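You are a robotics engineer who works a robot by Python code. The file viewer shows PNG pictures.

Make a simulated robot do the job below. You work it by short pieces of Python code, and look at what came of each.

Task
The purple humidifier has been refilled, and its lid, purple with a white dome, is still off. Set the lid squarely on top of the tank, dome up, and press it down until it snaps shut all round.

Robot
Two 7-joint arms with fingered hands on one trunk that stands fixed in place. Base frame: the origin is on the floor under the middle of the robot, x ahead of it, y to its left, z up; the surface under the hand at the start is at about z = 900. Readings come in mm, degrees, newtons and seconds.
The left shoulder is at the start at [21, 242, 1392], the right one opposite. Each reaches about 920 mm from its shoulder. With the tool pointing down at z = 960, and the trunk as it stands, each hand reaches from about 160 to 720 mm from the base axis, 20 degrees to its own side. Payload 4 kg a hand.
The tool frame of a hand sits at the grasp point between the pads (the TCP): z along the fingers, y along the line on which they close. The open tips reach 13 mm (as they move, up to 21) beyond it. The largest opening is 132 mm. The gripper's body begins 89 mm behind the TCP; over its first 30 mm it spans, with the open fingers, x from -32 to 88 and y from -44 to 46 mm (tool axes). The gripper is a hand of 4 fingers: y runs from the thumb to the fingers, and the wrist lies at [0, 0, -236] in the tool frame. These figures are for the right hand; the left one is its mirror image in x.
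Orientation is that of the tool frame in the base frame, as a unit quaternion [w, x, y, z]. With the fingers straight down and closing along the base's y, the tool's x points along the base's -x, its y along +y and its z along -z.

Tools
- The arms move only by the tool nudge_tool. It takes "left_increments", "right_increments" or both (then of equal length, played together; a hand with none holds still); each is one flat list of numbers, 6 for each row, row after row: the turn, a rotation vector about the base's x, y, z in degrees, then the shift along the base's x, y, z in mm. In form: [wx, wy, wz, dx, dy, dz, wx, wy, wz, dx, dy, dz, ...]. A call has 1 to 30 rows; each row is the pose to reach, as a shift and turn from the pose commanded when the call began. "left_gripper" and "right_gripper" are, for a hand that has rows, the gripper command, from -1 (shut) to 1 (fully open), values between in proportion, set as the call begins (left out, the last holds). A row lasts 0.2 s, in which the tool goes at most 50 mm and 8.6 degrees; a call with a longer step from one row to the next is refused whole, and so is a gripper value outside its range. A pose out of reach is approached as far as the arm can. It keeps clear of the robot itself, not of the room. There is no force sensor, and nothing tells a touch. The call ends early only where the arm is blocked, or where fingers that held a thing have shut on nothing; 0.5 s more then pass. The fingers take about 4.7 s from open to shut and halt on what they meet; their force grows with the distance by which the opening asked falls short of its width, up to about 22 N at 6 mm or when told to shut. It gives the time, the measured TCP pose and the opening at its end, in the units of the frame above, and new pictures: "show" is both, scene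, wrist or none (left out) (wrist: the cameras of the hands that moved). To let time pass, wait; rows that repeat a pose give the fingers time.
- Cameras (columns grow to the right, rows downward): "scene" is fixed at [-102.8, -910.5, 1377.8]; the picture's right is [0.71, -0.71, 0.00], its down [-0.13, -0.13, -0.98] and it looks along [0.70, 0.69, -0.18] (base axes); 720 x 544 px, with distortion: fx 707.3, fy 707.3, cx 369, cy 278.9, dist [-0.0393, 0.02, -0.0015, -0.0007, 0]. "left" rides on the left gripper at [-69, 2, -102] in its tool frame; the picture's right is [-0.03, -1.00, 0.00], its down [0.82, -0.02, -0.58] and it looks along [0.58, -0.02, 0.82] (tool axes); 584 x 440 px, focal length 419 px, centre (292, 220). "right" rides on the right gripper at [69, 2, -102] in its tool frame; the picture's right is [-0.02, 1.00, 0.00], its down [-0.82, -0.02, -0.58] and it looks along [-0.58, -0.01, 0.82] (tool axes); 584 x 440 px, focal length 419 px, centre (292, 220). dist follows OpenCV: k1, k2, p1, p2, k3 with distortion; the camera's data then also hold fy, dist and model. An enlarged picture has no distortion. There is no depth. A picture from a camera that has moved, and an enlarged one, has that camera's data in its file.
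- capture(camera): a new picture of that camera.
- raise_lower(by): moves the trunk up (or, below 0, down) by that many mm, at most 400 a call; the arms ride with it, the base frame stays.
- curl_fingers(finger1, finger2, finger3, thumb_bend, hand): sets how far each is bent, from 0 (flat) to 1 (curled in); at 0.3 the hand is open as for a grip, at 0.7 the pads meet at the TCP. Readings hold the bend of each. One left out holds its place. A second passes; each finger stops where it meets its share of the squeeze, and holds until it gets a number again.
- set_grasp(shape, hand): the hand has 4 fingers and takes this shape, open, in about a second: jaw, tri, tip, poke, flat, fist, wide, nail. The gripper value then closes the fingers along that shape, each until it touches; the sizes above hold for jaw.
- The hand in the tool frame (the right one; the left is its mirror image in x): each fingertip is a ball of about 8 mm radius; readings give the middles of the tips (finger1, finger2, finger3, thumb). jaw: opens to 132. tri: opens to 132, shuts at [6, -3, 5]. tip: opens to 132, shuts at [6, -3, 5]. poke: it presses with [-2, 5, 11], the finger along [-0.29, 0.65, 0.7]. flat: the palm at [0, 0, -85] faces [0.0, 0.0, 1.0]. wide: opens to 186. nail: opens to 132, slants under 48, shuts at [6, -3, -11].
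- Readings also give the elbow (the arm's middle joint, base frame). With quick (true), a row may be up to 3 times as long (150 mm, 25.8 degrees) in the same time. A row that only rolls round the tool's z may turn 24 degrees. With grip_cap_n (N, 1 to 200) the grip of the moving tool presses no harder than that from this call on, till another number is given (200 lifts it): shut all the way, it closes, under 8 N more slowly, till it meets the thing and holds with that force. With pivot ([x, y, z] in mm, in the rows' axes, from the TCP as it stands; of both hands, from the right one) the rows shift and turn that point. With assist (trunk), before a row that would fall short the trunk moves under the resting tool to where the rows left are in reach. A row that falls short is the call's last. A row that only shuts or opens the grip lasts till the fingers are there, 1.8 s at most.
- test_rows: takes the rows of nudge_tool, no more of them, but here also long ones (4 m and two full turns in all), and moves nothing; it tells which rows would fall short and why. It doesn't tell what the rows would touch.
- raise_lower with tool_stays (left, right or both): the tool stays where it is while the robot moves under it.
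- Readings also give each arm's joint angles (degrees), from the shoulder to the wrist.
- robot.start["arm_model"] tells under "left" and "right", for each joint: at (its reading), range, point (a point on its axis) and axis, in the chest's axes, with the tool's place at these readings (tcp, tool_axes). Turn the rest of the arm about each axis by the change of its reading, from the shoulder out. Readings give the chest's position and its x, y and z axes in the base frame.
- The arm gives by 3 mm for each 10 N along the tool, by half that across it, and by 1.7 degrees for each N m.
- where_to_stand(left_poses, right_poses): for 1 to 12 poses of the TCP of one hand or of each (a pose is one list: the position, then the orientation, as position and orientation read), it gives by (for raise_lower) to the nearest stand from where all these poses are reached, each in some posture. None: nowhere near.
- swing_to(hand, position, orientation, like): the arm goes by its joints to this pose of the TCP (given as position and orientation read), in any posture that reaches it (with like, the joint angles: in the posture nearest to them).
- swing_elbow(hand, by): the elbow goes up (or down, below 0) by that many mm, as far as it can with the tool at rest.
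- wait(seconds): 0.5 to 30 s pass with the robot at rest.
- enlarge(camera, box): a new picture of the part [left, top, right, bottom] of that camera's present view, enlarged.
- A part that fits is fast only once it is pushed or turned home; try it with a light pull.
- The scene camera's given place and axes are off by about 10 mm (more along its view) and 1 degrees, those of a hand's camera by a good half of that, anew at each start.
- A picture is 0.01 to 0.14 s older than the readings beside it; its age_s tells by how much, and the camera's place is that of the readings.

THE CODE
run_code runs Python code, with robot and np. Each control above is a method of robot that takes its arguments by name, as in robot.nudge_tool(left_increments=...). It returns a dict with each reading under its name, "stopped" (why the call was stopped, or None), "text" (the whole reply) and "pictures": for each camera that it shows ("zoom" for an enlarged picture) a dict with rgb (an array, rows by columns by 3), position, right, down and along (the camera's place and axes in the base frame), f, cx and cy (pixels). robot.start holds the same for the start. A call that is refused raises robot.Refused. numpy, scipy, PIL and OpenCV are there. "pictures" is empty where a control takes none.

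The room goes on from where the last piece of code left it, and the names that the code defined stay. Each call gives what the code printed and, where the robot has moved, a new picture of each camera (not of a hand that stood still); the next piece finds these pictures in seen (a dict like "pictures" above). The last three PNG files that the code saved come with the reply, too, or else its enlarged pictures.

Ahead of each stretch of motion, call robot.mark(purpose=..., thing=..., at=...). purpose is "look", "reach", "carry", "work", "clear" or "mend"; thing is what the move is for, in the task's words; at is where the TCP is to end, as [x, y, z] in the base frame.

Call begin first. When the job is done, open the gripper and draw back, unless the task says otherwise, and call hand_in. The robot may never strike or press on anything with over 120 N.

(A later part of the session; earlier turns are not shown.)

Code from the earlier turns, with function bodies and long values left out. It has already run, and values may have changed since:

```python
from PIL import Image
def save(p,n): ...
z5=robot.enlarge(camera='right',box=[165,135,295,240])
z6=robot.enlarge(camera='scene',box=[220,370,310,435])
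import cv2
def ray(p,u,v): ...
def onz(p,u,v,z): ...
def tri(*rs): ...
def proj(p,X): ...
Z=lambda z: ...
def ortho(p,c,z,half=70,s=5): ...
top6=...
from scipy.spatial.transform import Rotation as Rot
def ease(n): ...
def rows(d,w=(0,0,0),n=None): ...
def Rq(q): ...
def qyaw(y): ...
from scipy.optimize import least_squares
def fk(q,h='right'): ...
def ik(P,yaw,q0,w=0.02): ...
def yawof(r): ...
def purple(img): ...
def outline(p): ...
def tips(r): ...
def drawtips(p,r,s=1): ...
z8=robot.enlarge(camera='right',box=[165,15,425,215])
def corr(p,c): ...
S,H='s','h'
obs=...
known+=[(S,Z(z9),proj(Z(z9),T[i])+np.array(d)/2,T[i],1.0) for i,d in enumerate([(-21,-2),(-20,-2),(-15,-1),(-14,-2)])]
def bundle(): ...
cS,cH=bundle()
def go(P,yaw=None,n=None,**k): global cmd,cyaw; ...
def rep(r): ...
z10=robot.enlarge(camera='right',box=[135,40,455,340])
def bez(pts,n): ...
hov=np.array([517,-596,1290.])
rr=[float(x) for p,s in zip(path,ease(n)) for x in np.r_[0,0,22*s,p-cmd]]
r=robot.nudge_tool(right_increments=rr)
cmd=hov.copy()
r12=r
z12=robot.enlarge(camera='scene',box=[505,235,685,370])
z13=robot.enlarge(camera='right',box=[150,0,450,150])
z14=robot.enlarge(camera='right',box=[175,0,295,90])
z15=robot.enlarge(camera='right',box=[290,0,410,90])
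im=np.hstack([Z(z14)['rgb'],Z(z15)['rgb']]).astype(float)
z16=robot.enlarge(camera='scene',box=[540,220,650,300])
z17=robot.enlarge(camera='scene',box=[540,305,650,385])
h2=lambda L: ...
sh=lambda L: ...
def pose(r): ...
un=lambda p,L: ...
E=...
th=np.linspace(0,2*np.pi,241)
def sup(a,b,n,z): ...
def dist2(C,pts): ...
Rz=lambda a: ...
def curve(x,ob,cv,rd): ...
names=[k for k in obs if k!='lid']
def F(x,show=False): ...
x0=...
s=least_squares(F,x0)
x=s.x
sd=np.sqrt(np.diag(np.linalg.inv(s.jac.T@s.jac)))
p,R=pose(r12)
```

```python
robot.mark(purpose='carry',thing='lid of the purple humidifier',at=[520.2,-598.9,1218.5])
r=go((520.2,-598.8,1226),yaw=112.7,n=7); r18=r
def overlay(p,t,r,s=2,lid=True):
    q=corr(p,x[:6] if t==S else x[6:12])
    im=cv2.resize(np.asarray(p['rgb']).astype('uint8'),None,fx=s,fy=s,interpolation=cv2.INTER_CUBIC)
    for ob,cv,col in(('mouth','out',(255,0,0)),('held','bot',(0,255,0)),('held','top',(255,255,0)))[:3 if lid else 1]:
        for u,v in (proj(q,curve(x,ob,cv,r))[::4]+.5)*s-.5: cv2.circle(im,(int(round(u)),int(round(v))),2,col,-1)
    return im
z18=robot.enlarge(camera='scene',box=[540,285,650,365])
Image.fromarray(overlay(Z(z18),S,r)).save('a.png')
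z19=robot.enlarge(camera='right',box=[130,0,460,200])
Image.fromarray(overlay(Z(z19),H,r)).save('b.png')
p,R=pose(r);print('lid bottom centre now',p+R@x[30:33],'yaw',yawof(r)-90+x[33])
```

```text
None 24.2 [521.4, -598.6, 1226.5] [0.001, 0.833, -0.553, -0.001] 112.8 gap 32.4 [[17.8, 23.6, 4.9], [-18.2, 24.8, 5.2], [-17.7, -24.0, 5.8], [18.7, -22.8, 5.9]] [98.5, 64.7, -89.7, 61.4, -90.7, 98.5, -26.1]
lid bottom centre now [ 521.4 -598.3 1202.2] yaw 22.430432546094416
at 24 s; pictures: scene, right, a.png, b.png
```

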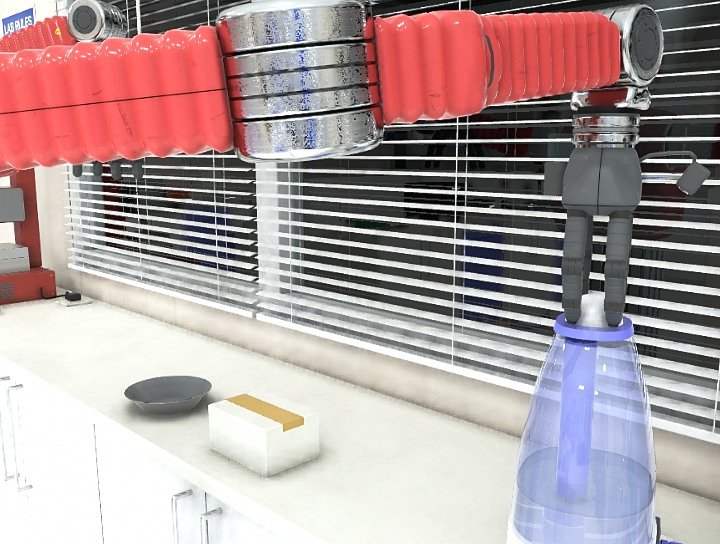

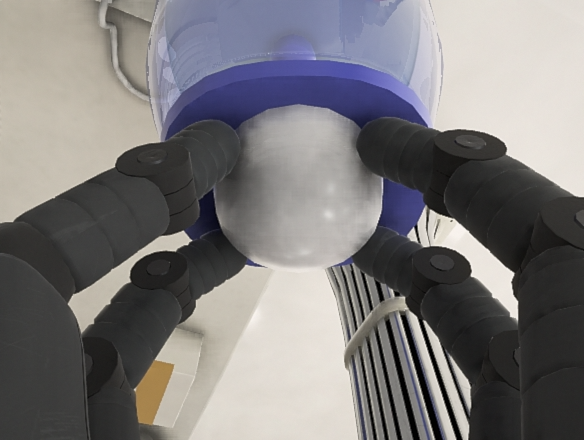

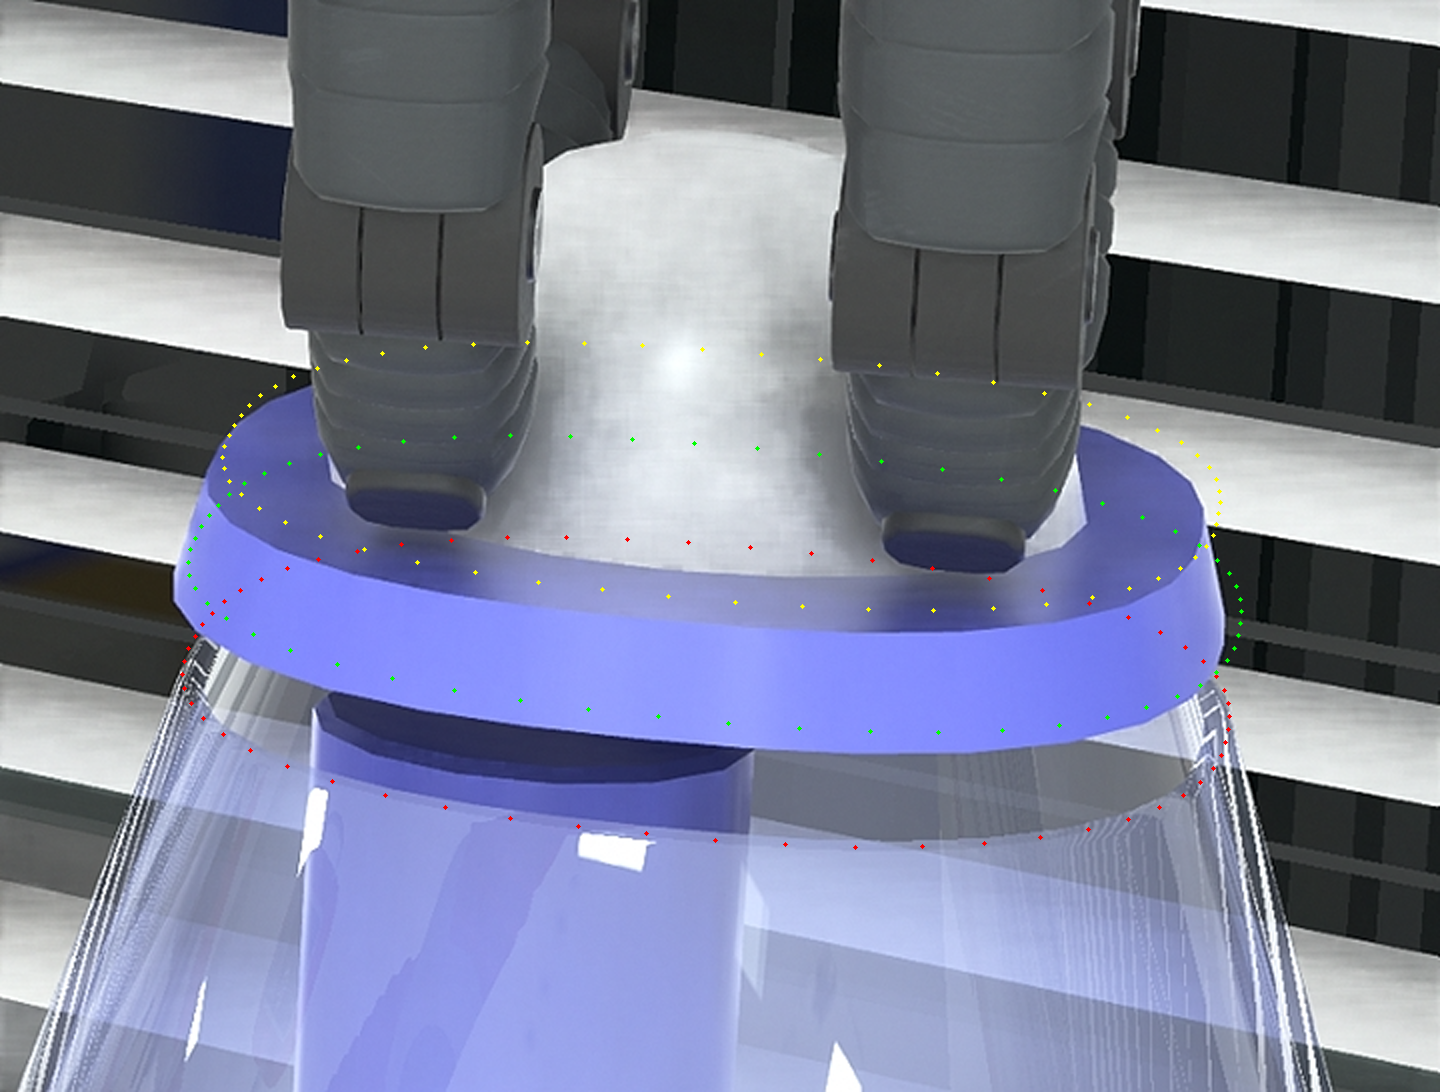

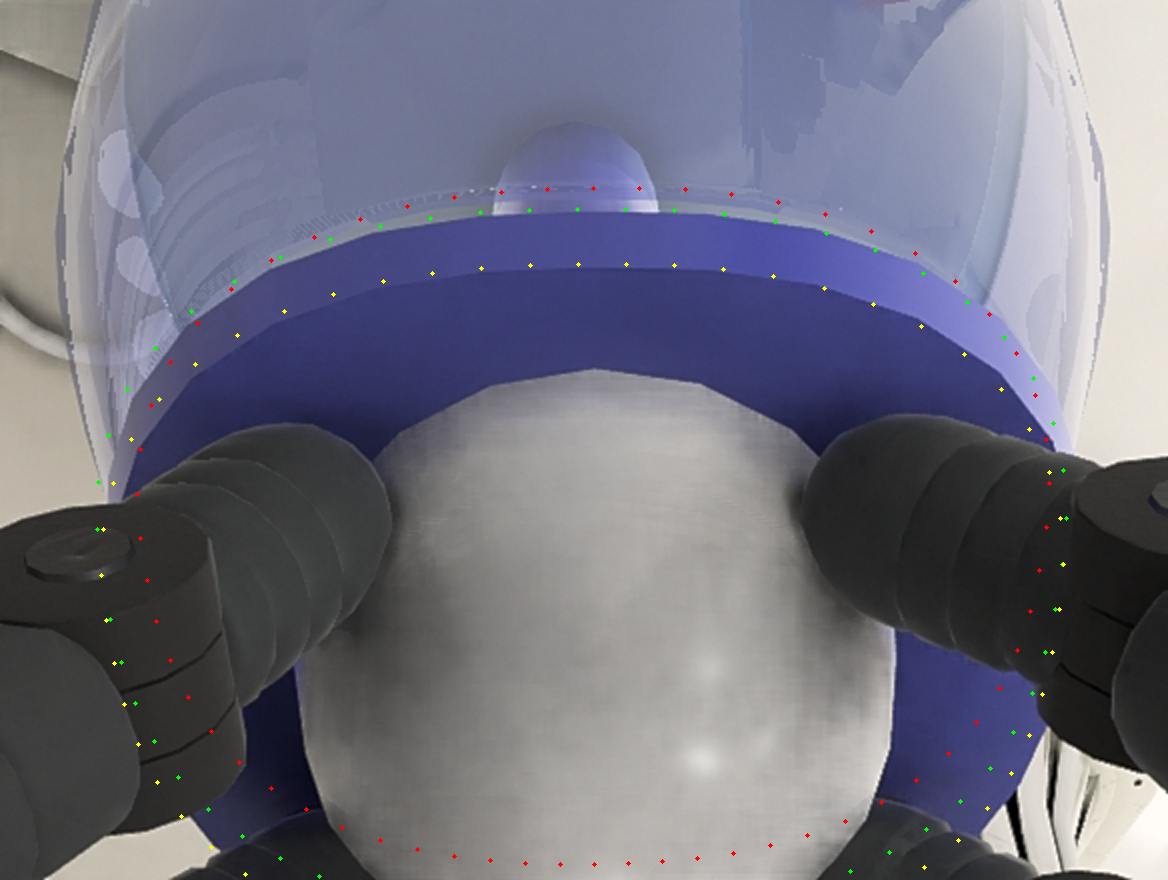

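```python
robot.mark(purpose='carry',thing='lid of the purple humidifier',at=[520.5,-599.6,1218.5])
r=go((520.5,-599.6,1218.5),n=4); r20=r
z20=robot.enlarge(camera='scene',box=[540,285,650,365])
Image.fromarray(overlay(Z(z20),S,r)).save('a.png')
z21=robot.enlarge(camera='right',box=[130,0,460,200])
Image.fromarray(overlay(Z(z21),H,r)).save('b.png')
```

```text
None 25.5 [519.9, -599.9, 1220.4] [0.0, 0.833, -0.553, -0.001] 112.8 gap 32.4 [[17.8, 23.6, 4.9], [-18.2, 24.8, 5.2], [-17.7, -24.0, 5.8], [17.4, -23.1, 4.7]] [97.8, 64.8, -89.8, 61.3, -90.6, 97.6, -26.3]
at 25 s; pictures: scene, right, a.png, b.png
```

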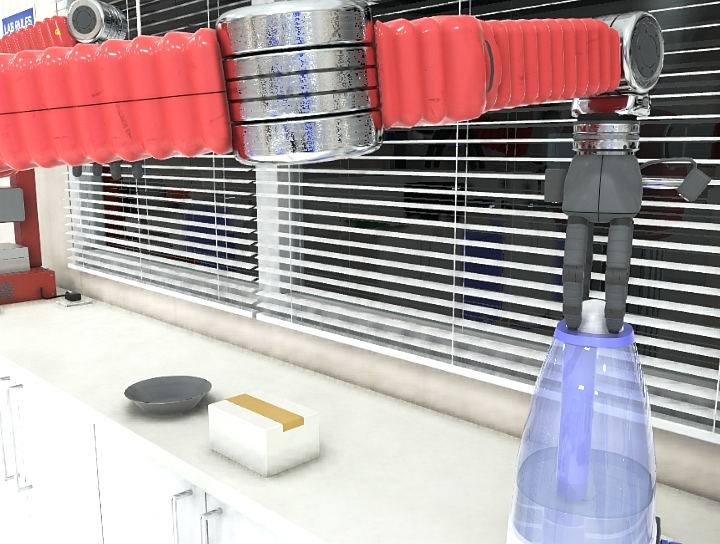

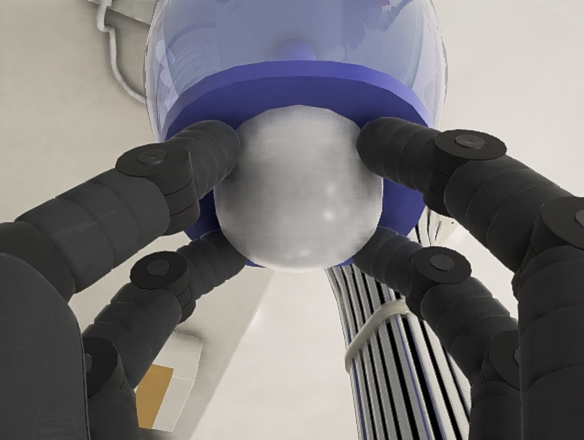

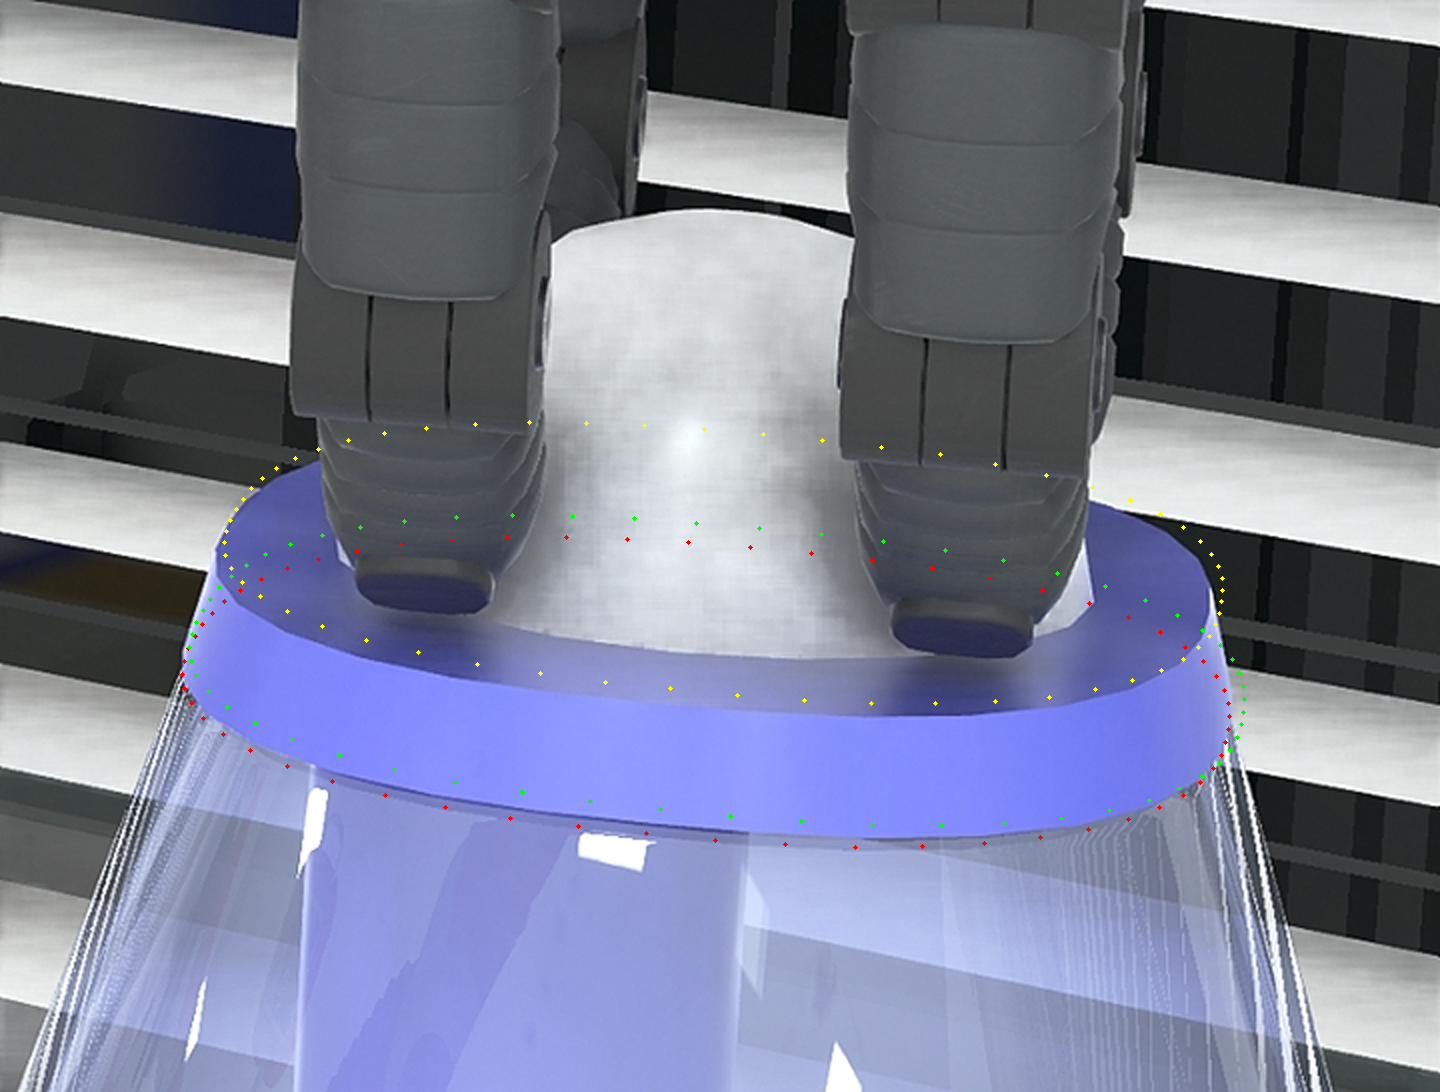

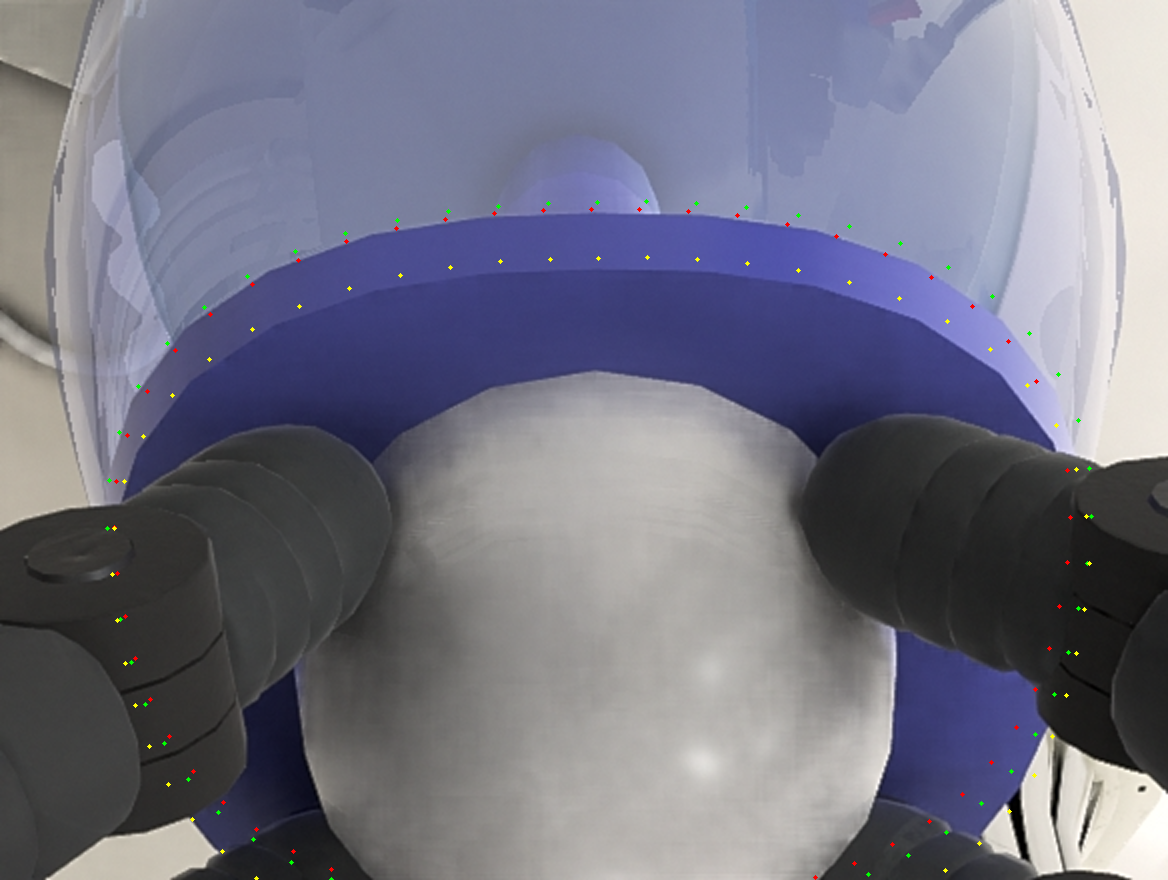

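```python
robot.mark(purpose='work',thing='lid of the purple humidifier',at=[520.5,-599.6,1216])
r=go((520.5,-599.6,1207.5),n=6); r22=r
z22=robot.enlarge(camera='scene',box=[540,285,650,365])
Image.fromarray(overlay(Z(z22),S,r,lid=False)).save('a.png')
```

```text
None 26.9 [521.5, -599.2, 1218.1] [0.0, 0.833, -0.554, 0.003] 112.7 gap 32.9 [[17.8, 23.6, 4.9], [-18.2, 24.8, 5.2], [-17.7, -24.0, 5.8], [17.4, -23.1, 4.7]] [97.3, 64.8, -89.6, 61.3, -90.8, 97.0, -26.3]
at 27 s; pictures: scene, a.png
```

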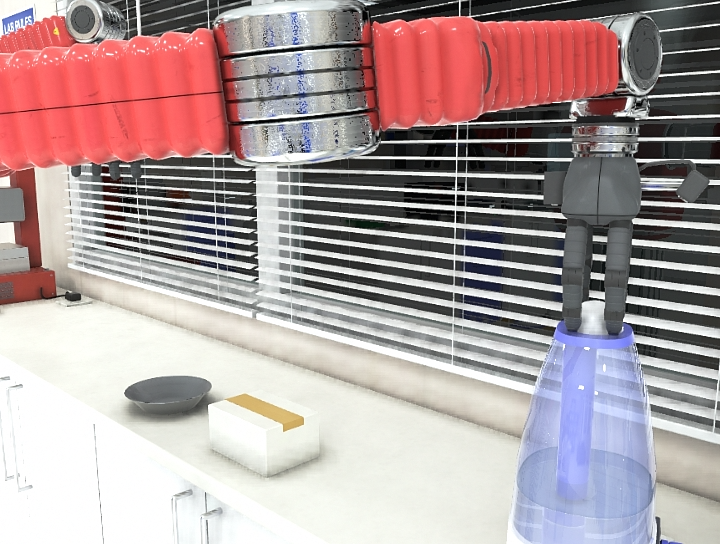

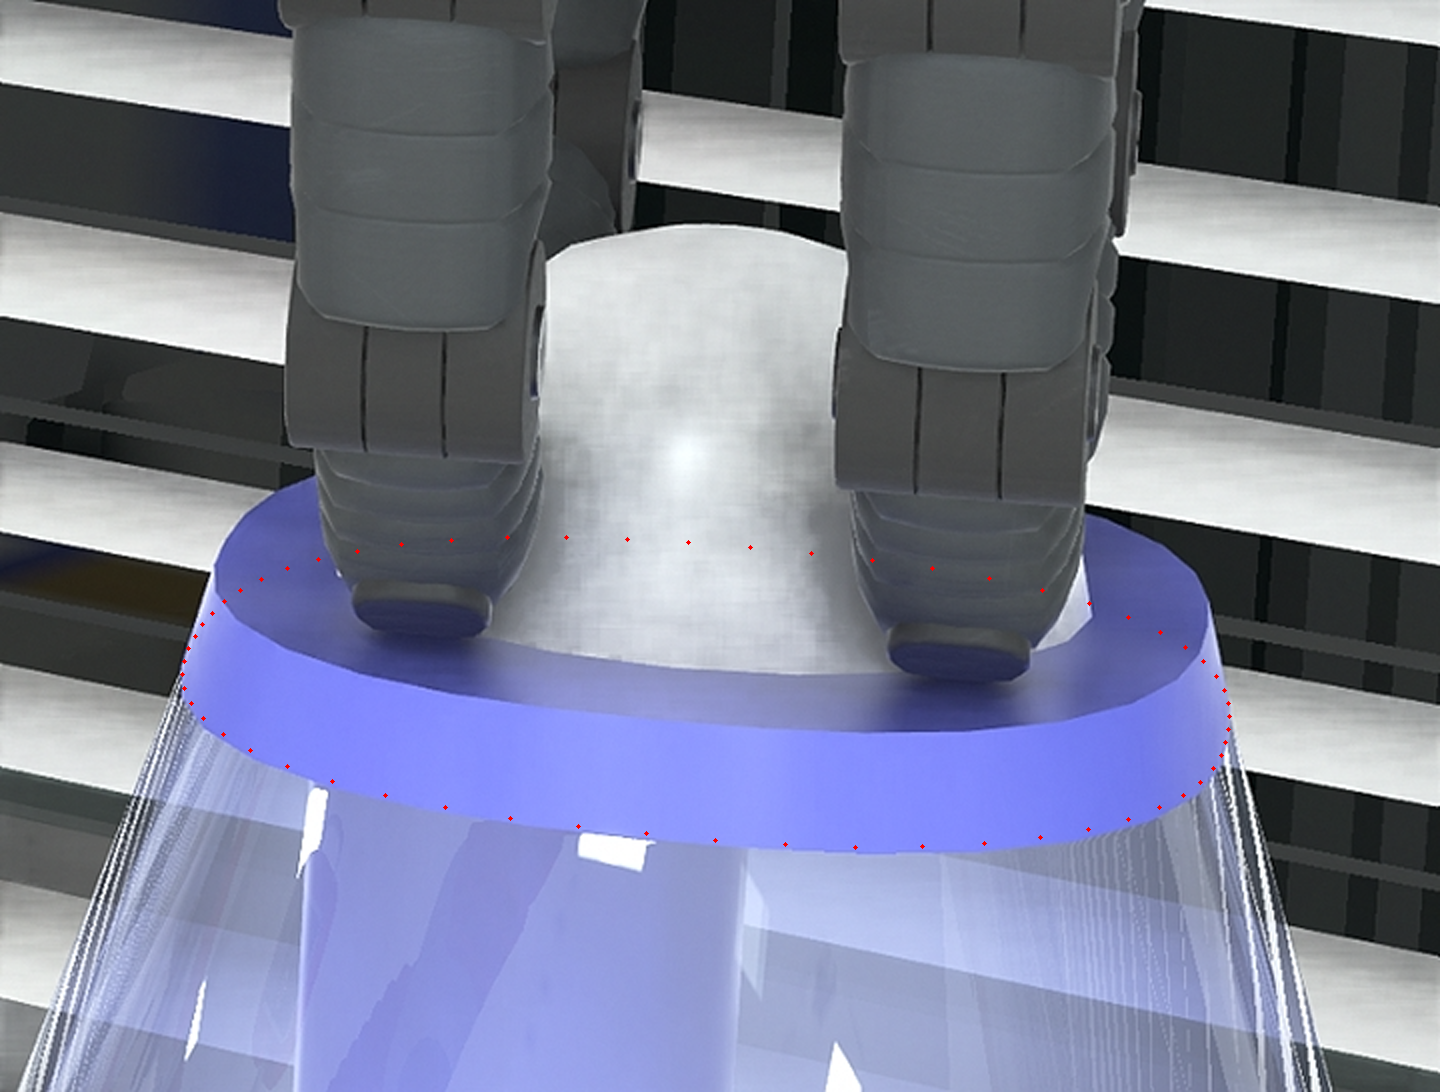

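```python
robot.mark(purpose='work',thing='lid of the purple humidifier',at=[520.5,-599.6,1220.3])
r=go((520.5,-599.6,1220.3),n=5); r23=r
z23=robot.enlarge(camera='scene',box=[540,285,650,365])
Image.fromarray(overlay(Z(z23),S,r,lid=False)).save('a.png')
```

```text
None 28.4 [519.9, -600.2, 1219.2] [0.001, 0.833, -0.553, -0.001] 112.8 gap 32.5 [[17.8, 23.6, 4.9], [-18.2, 24.8, 5.2], [-17.7, -24.0, 5.8], [19.1, -23.3, 5.0]] [97.6, 64.8, -89.5, 61.5, -90.7, 97.8, -26.2]
at 28 s; pictures: scene, a.png
```

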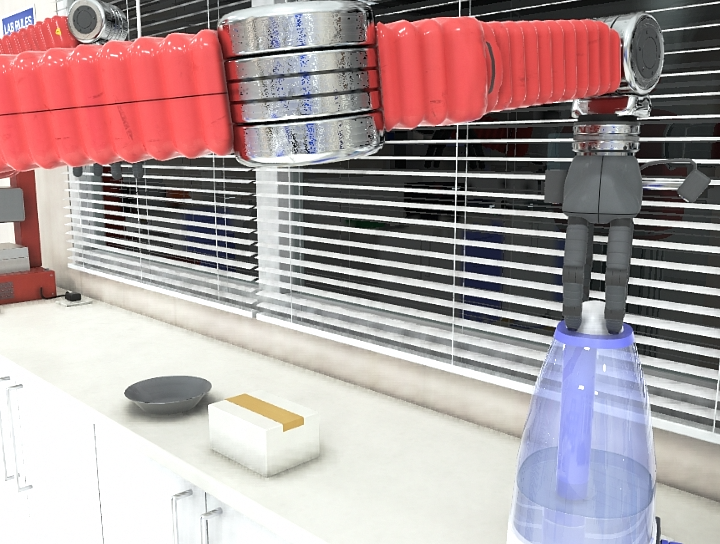

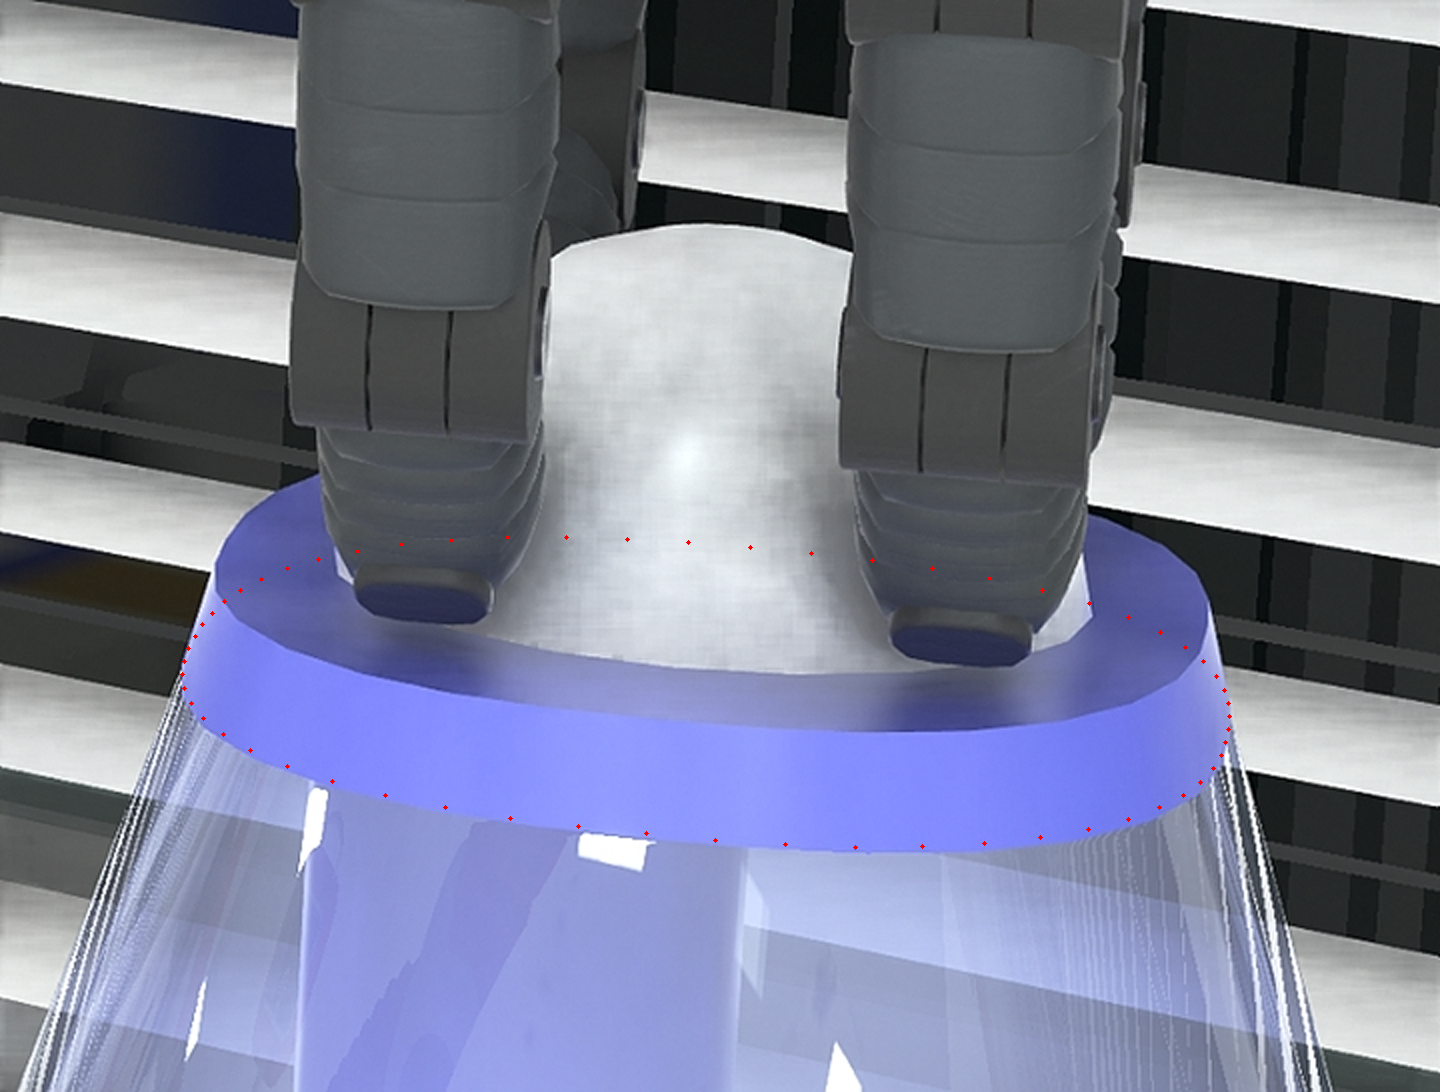

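```python
robot.mark(purpose='work',thing='lid of the purple humidifier',at=[520.5,-599.6,1221.8])
r=go((520.5,-599.6,1221.8),n=2); r24=r
z24=robot.enlarge(camera='scene',box=[540,285,650,365])
Image.fromarray(overlay(Z(z24),S,r,lid=False)).save('a.png')
```

```text
None 28.9 [520.0, -600.2, 1219.3] [0.001, 0.833, -0.553, -0.002] 112.8 gap 32.7 [[17.8, 23.6, 4.9], [-17.8, 24.1, 5.1], [-17.7, -24.0, 5.8], [19.0, -22.0, 3.7]] [97.6, 64.6, -89.5, 61.2, -90.7, 97.9, -26.3]
at 29 s; pictures: scene, a.png
```

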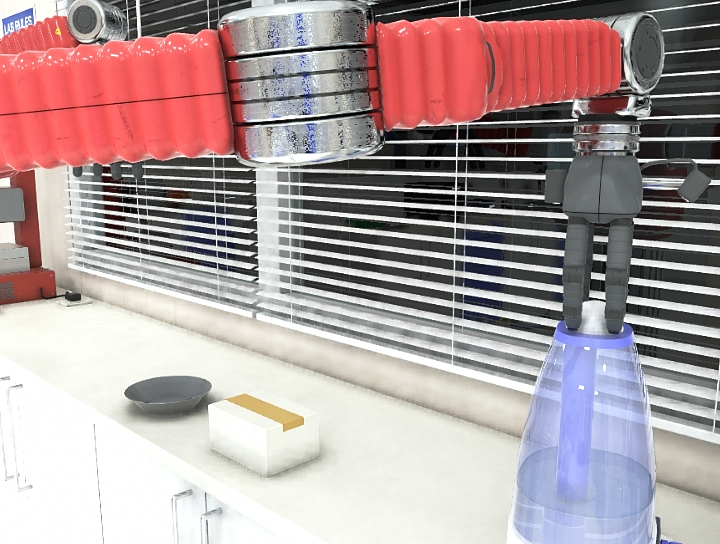

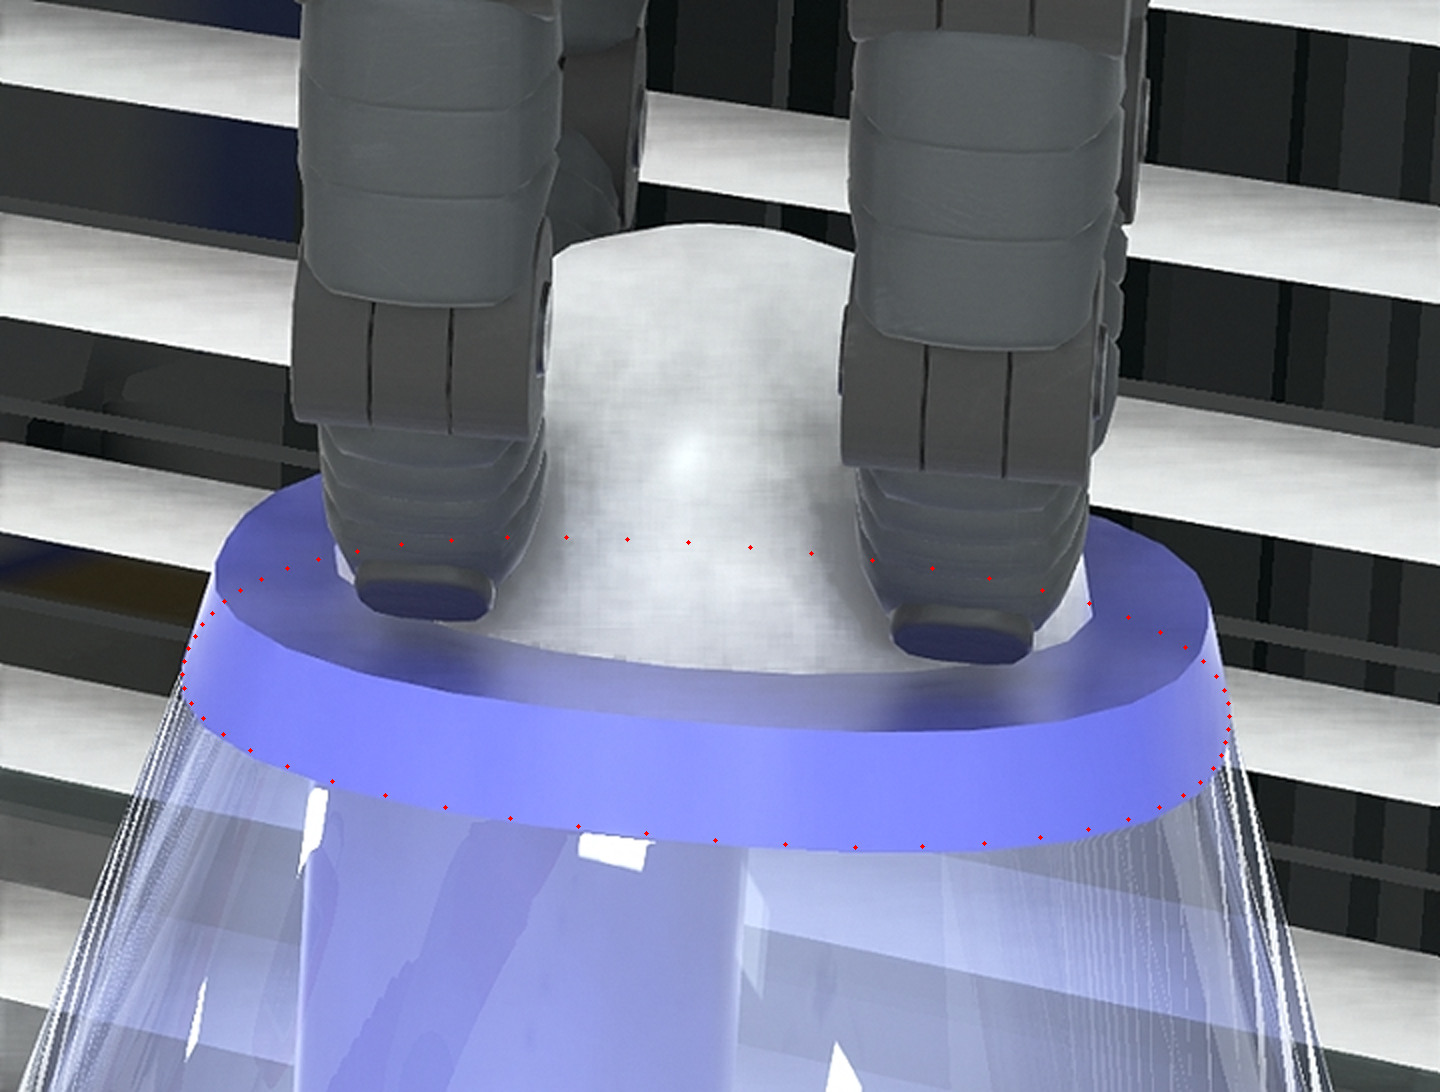

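```python
end=np.array([470,-590,1320.])
st=cmd+[0,0,-2.3]
path=np.vstack([[st]*4,bez([st,st+[0,0,60],st+[-10,2,95],end],12)])
rr=[float(v) for p in path for v in np.r_[0,0,0,p-cmd]]
t=robot.test_rows(right_increments=rr)['text'];print(t)
if 'every row is in reach' in t:
    robot.mark(purpose='clear',thing='lid of the purple humidifier',at=end.tolist())
    r=robot.nudge_tool(right_increments=rr,right_gripper=1);cmd=end;rep(r)
    z25=robot.enlarge(camera='scene',box=[540,285,650,365])
    Image.fromarray(overlay(Z(z25),S,r,lid=False)).save('a.png')
```

```text
every row is in reach
right fingertips at the last pose, as now bent (base frame): [[455.0, -616.0, 1315.0], [441.0, -583.0, 1315.0], [485.0, -564.0, 1315.0], [498.0, -599.0, 1316.0]]
None 32.6 [470.3, -591.1, 1320.0] [0.001, 0.833, -0.554, 0.0] 112.7 gap 132.0 [[18.4, 73.8, 4.8], [-17.6, 73.7, 4.6], [-17.8, -74.3, 5.2], [17.4, -74.4, 5.9]] [108.0, 70.0, -86.7, 71.0, -90.9, 110.9, -21.9]
at 33 s; pictures: scene, right, a.png
```

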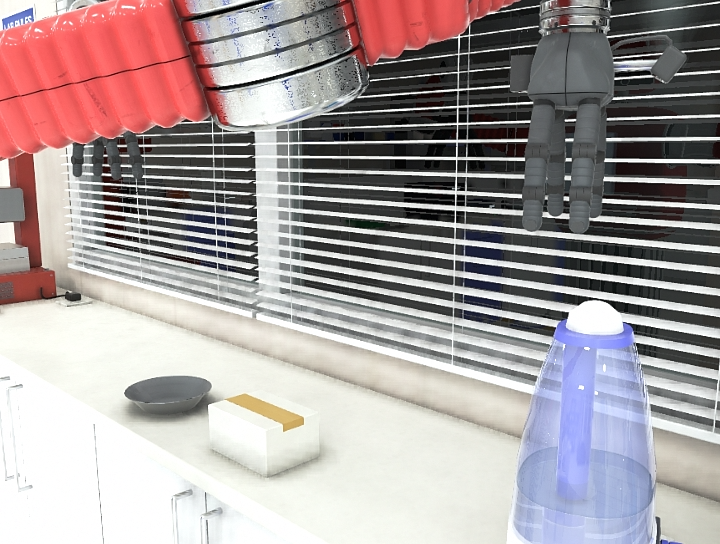

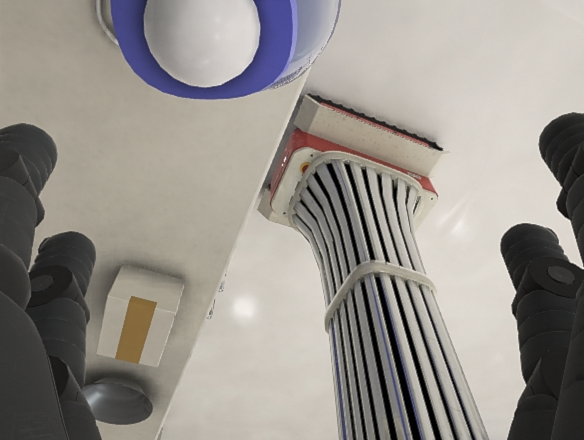

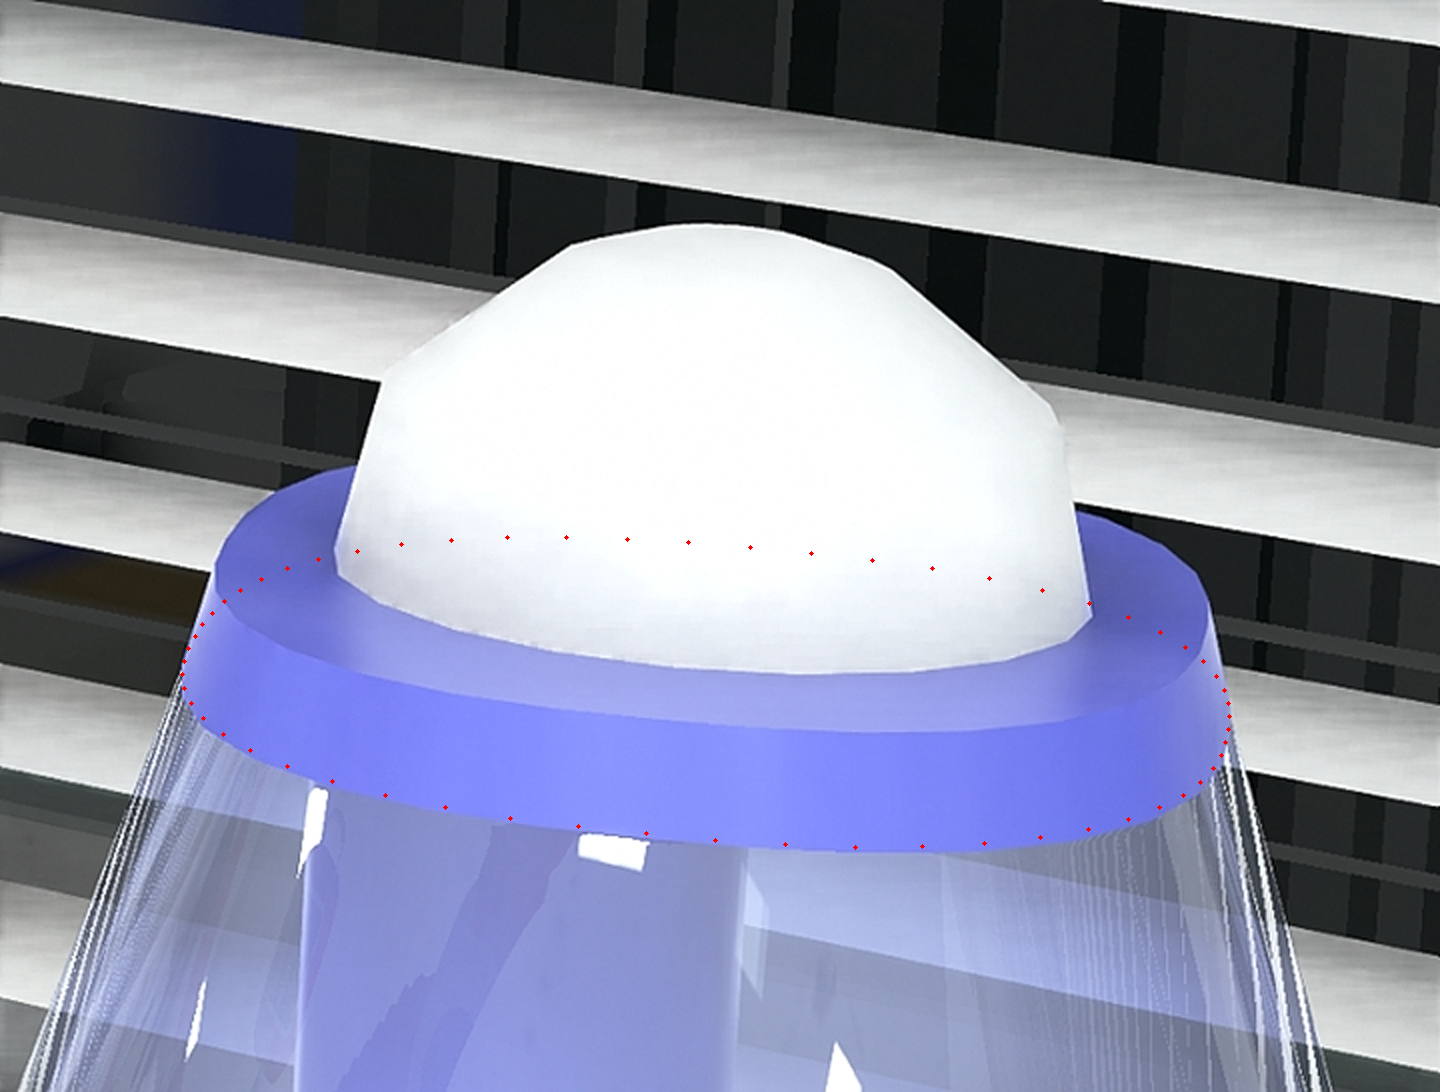

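Request:
hand_in()

```text
Handed in.
```

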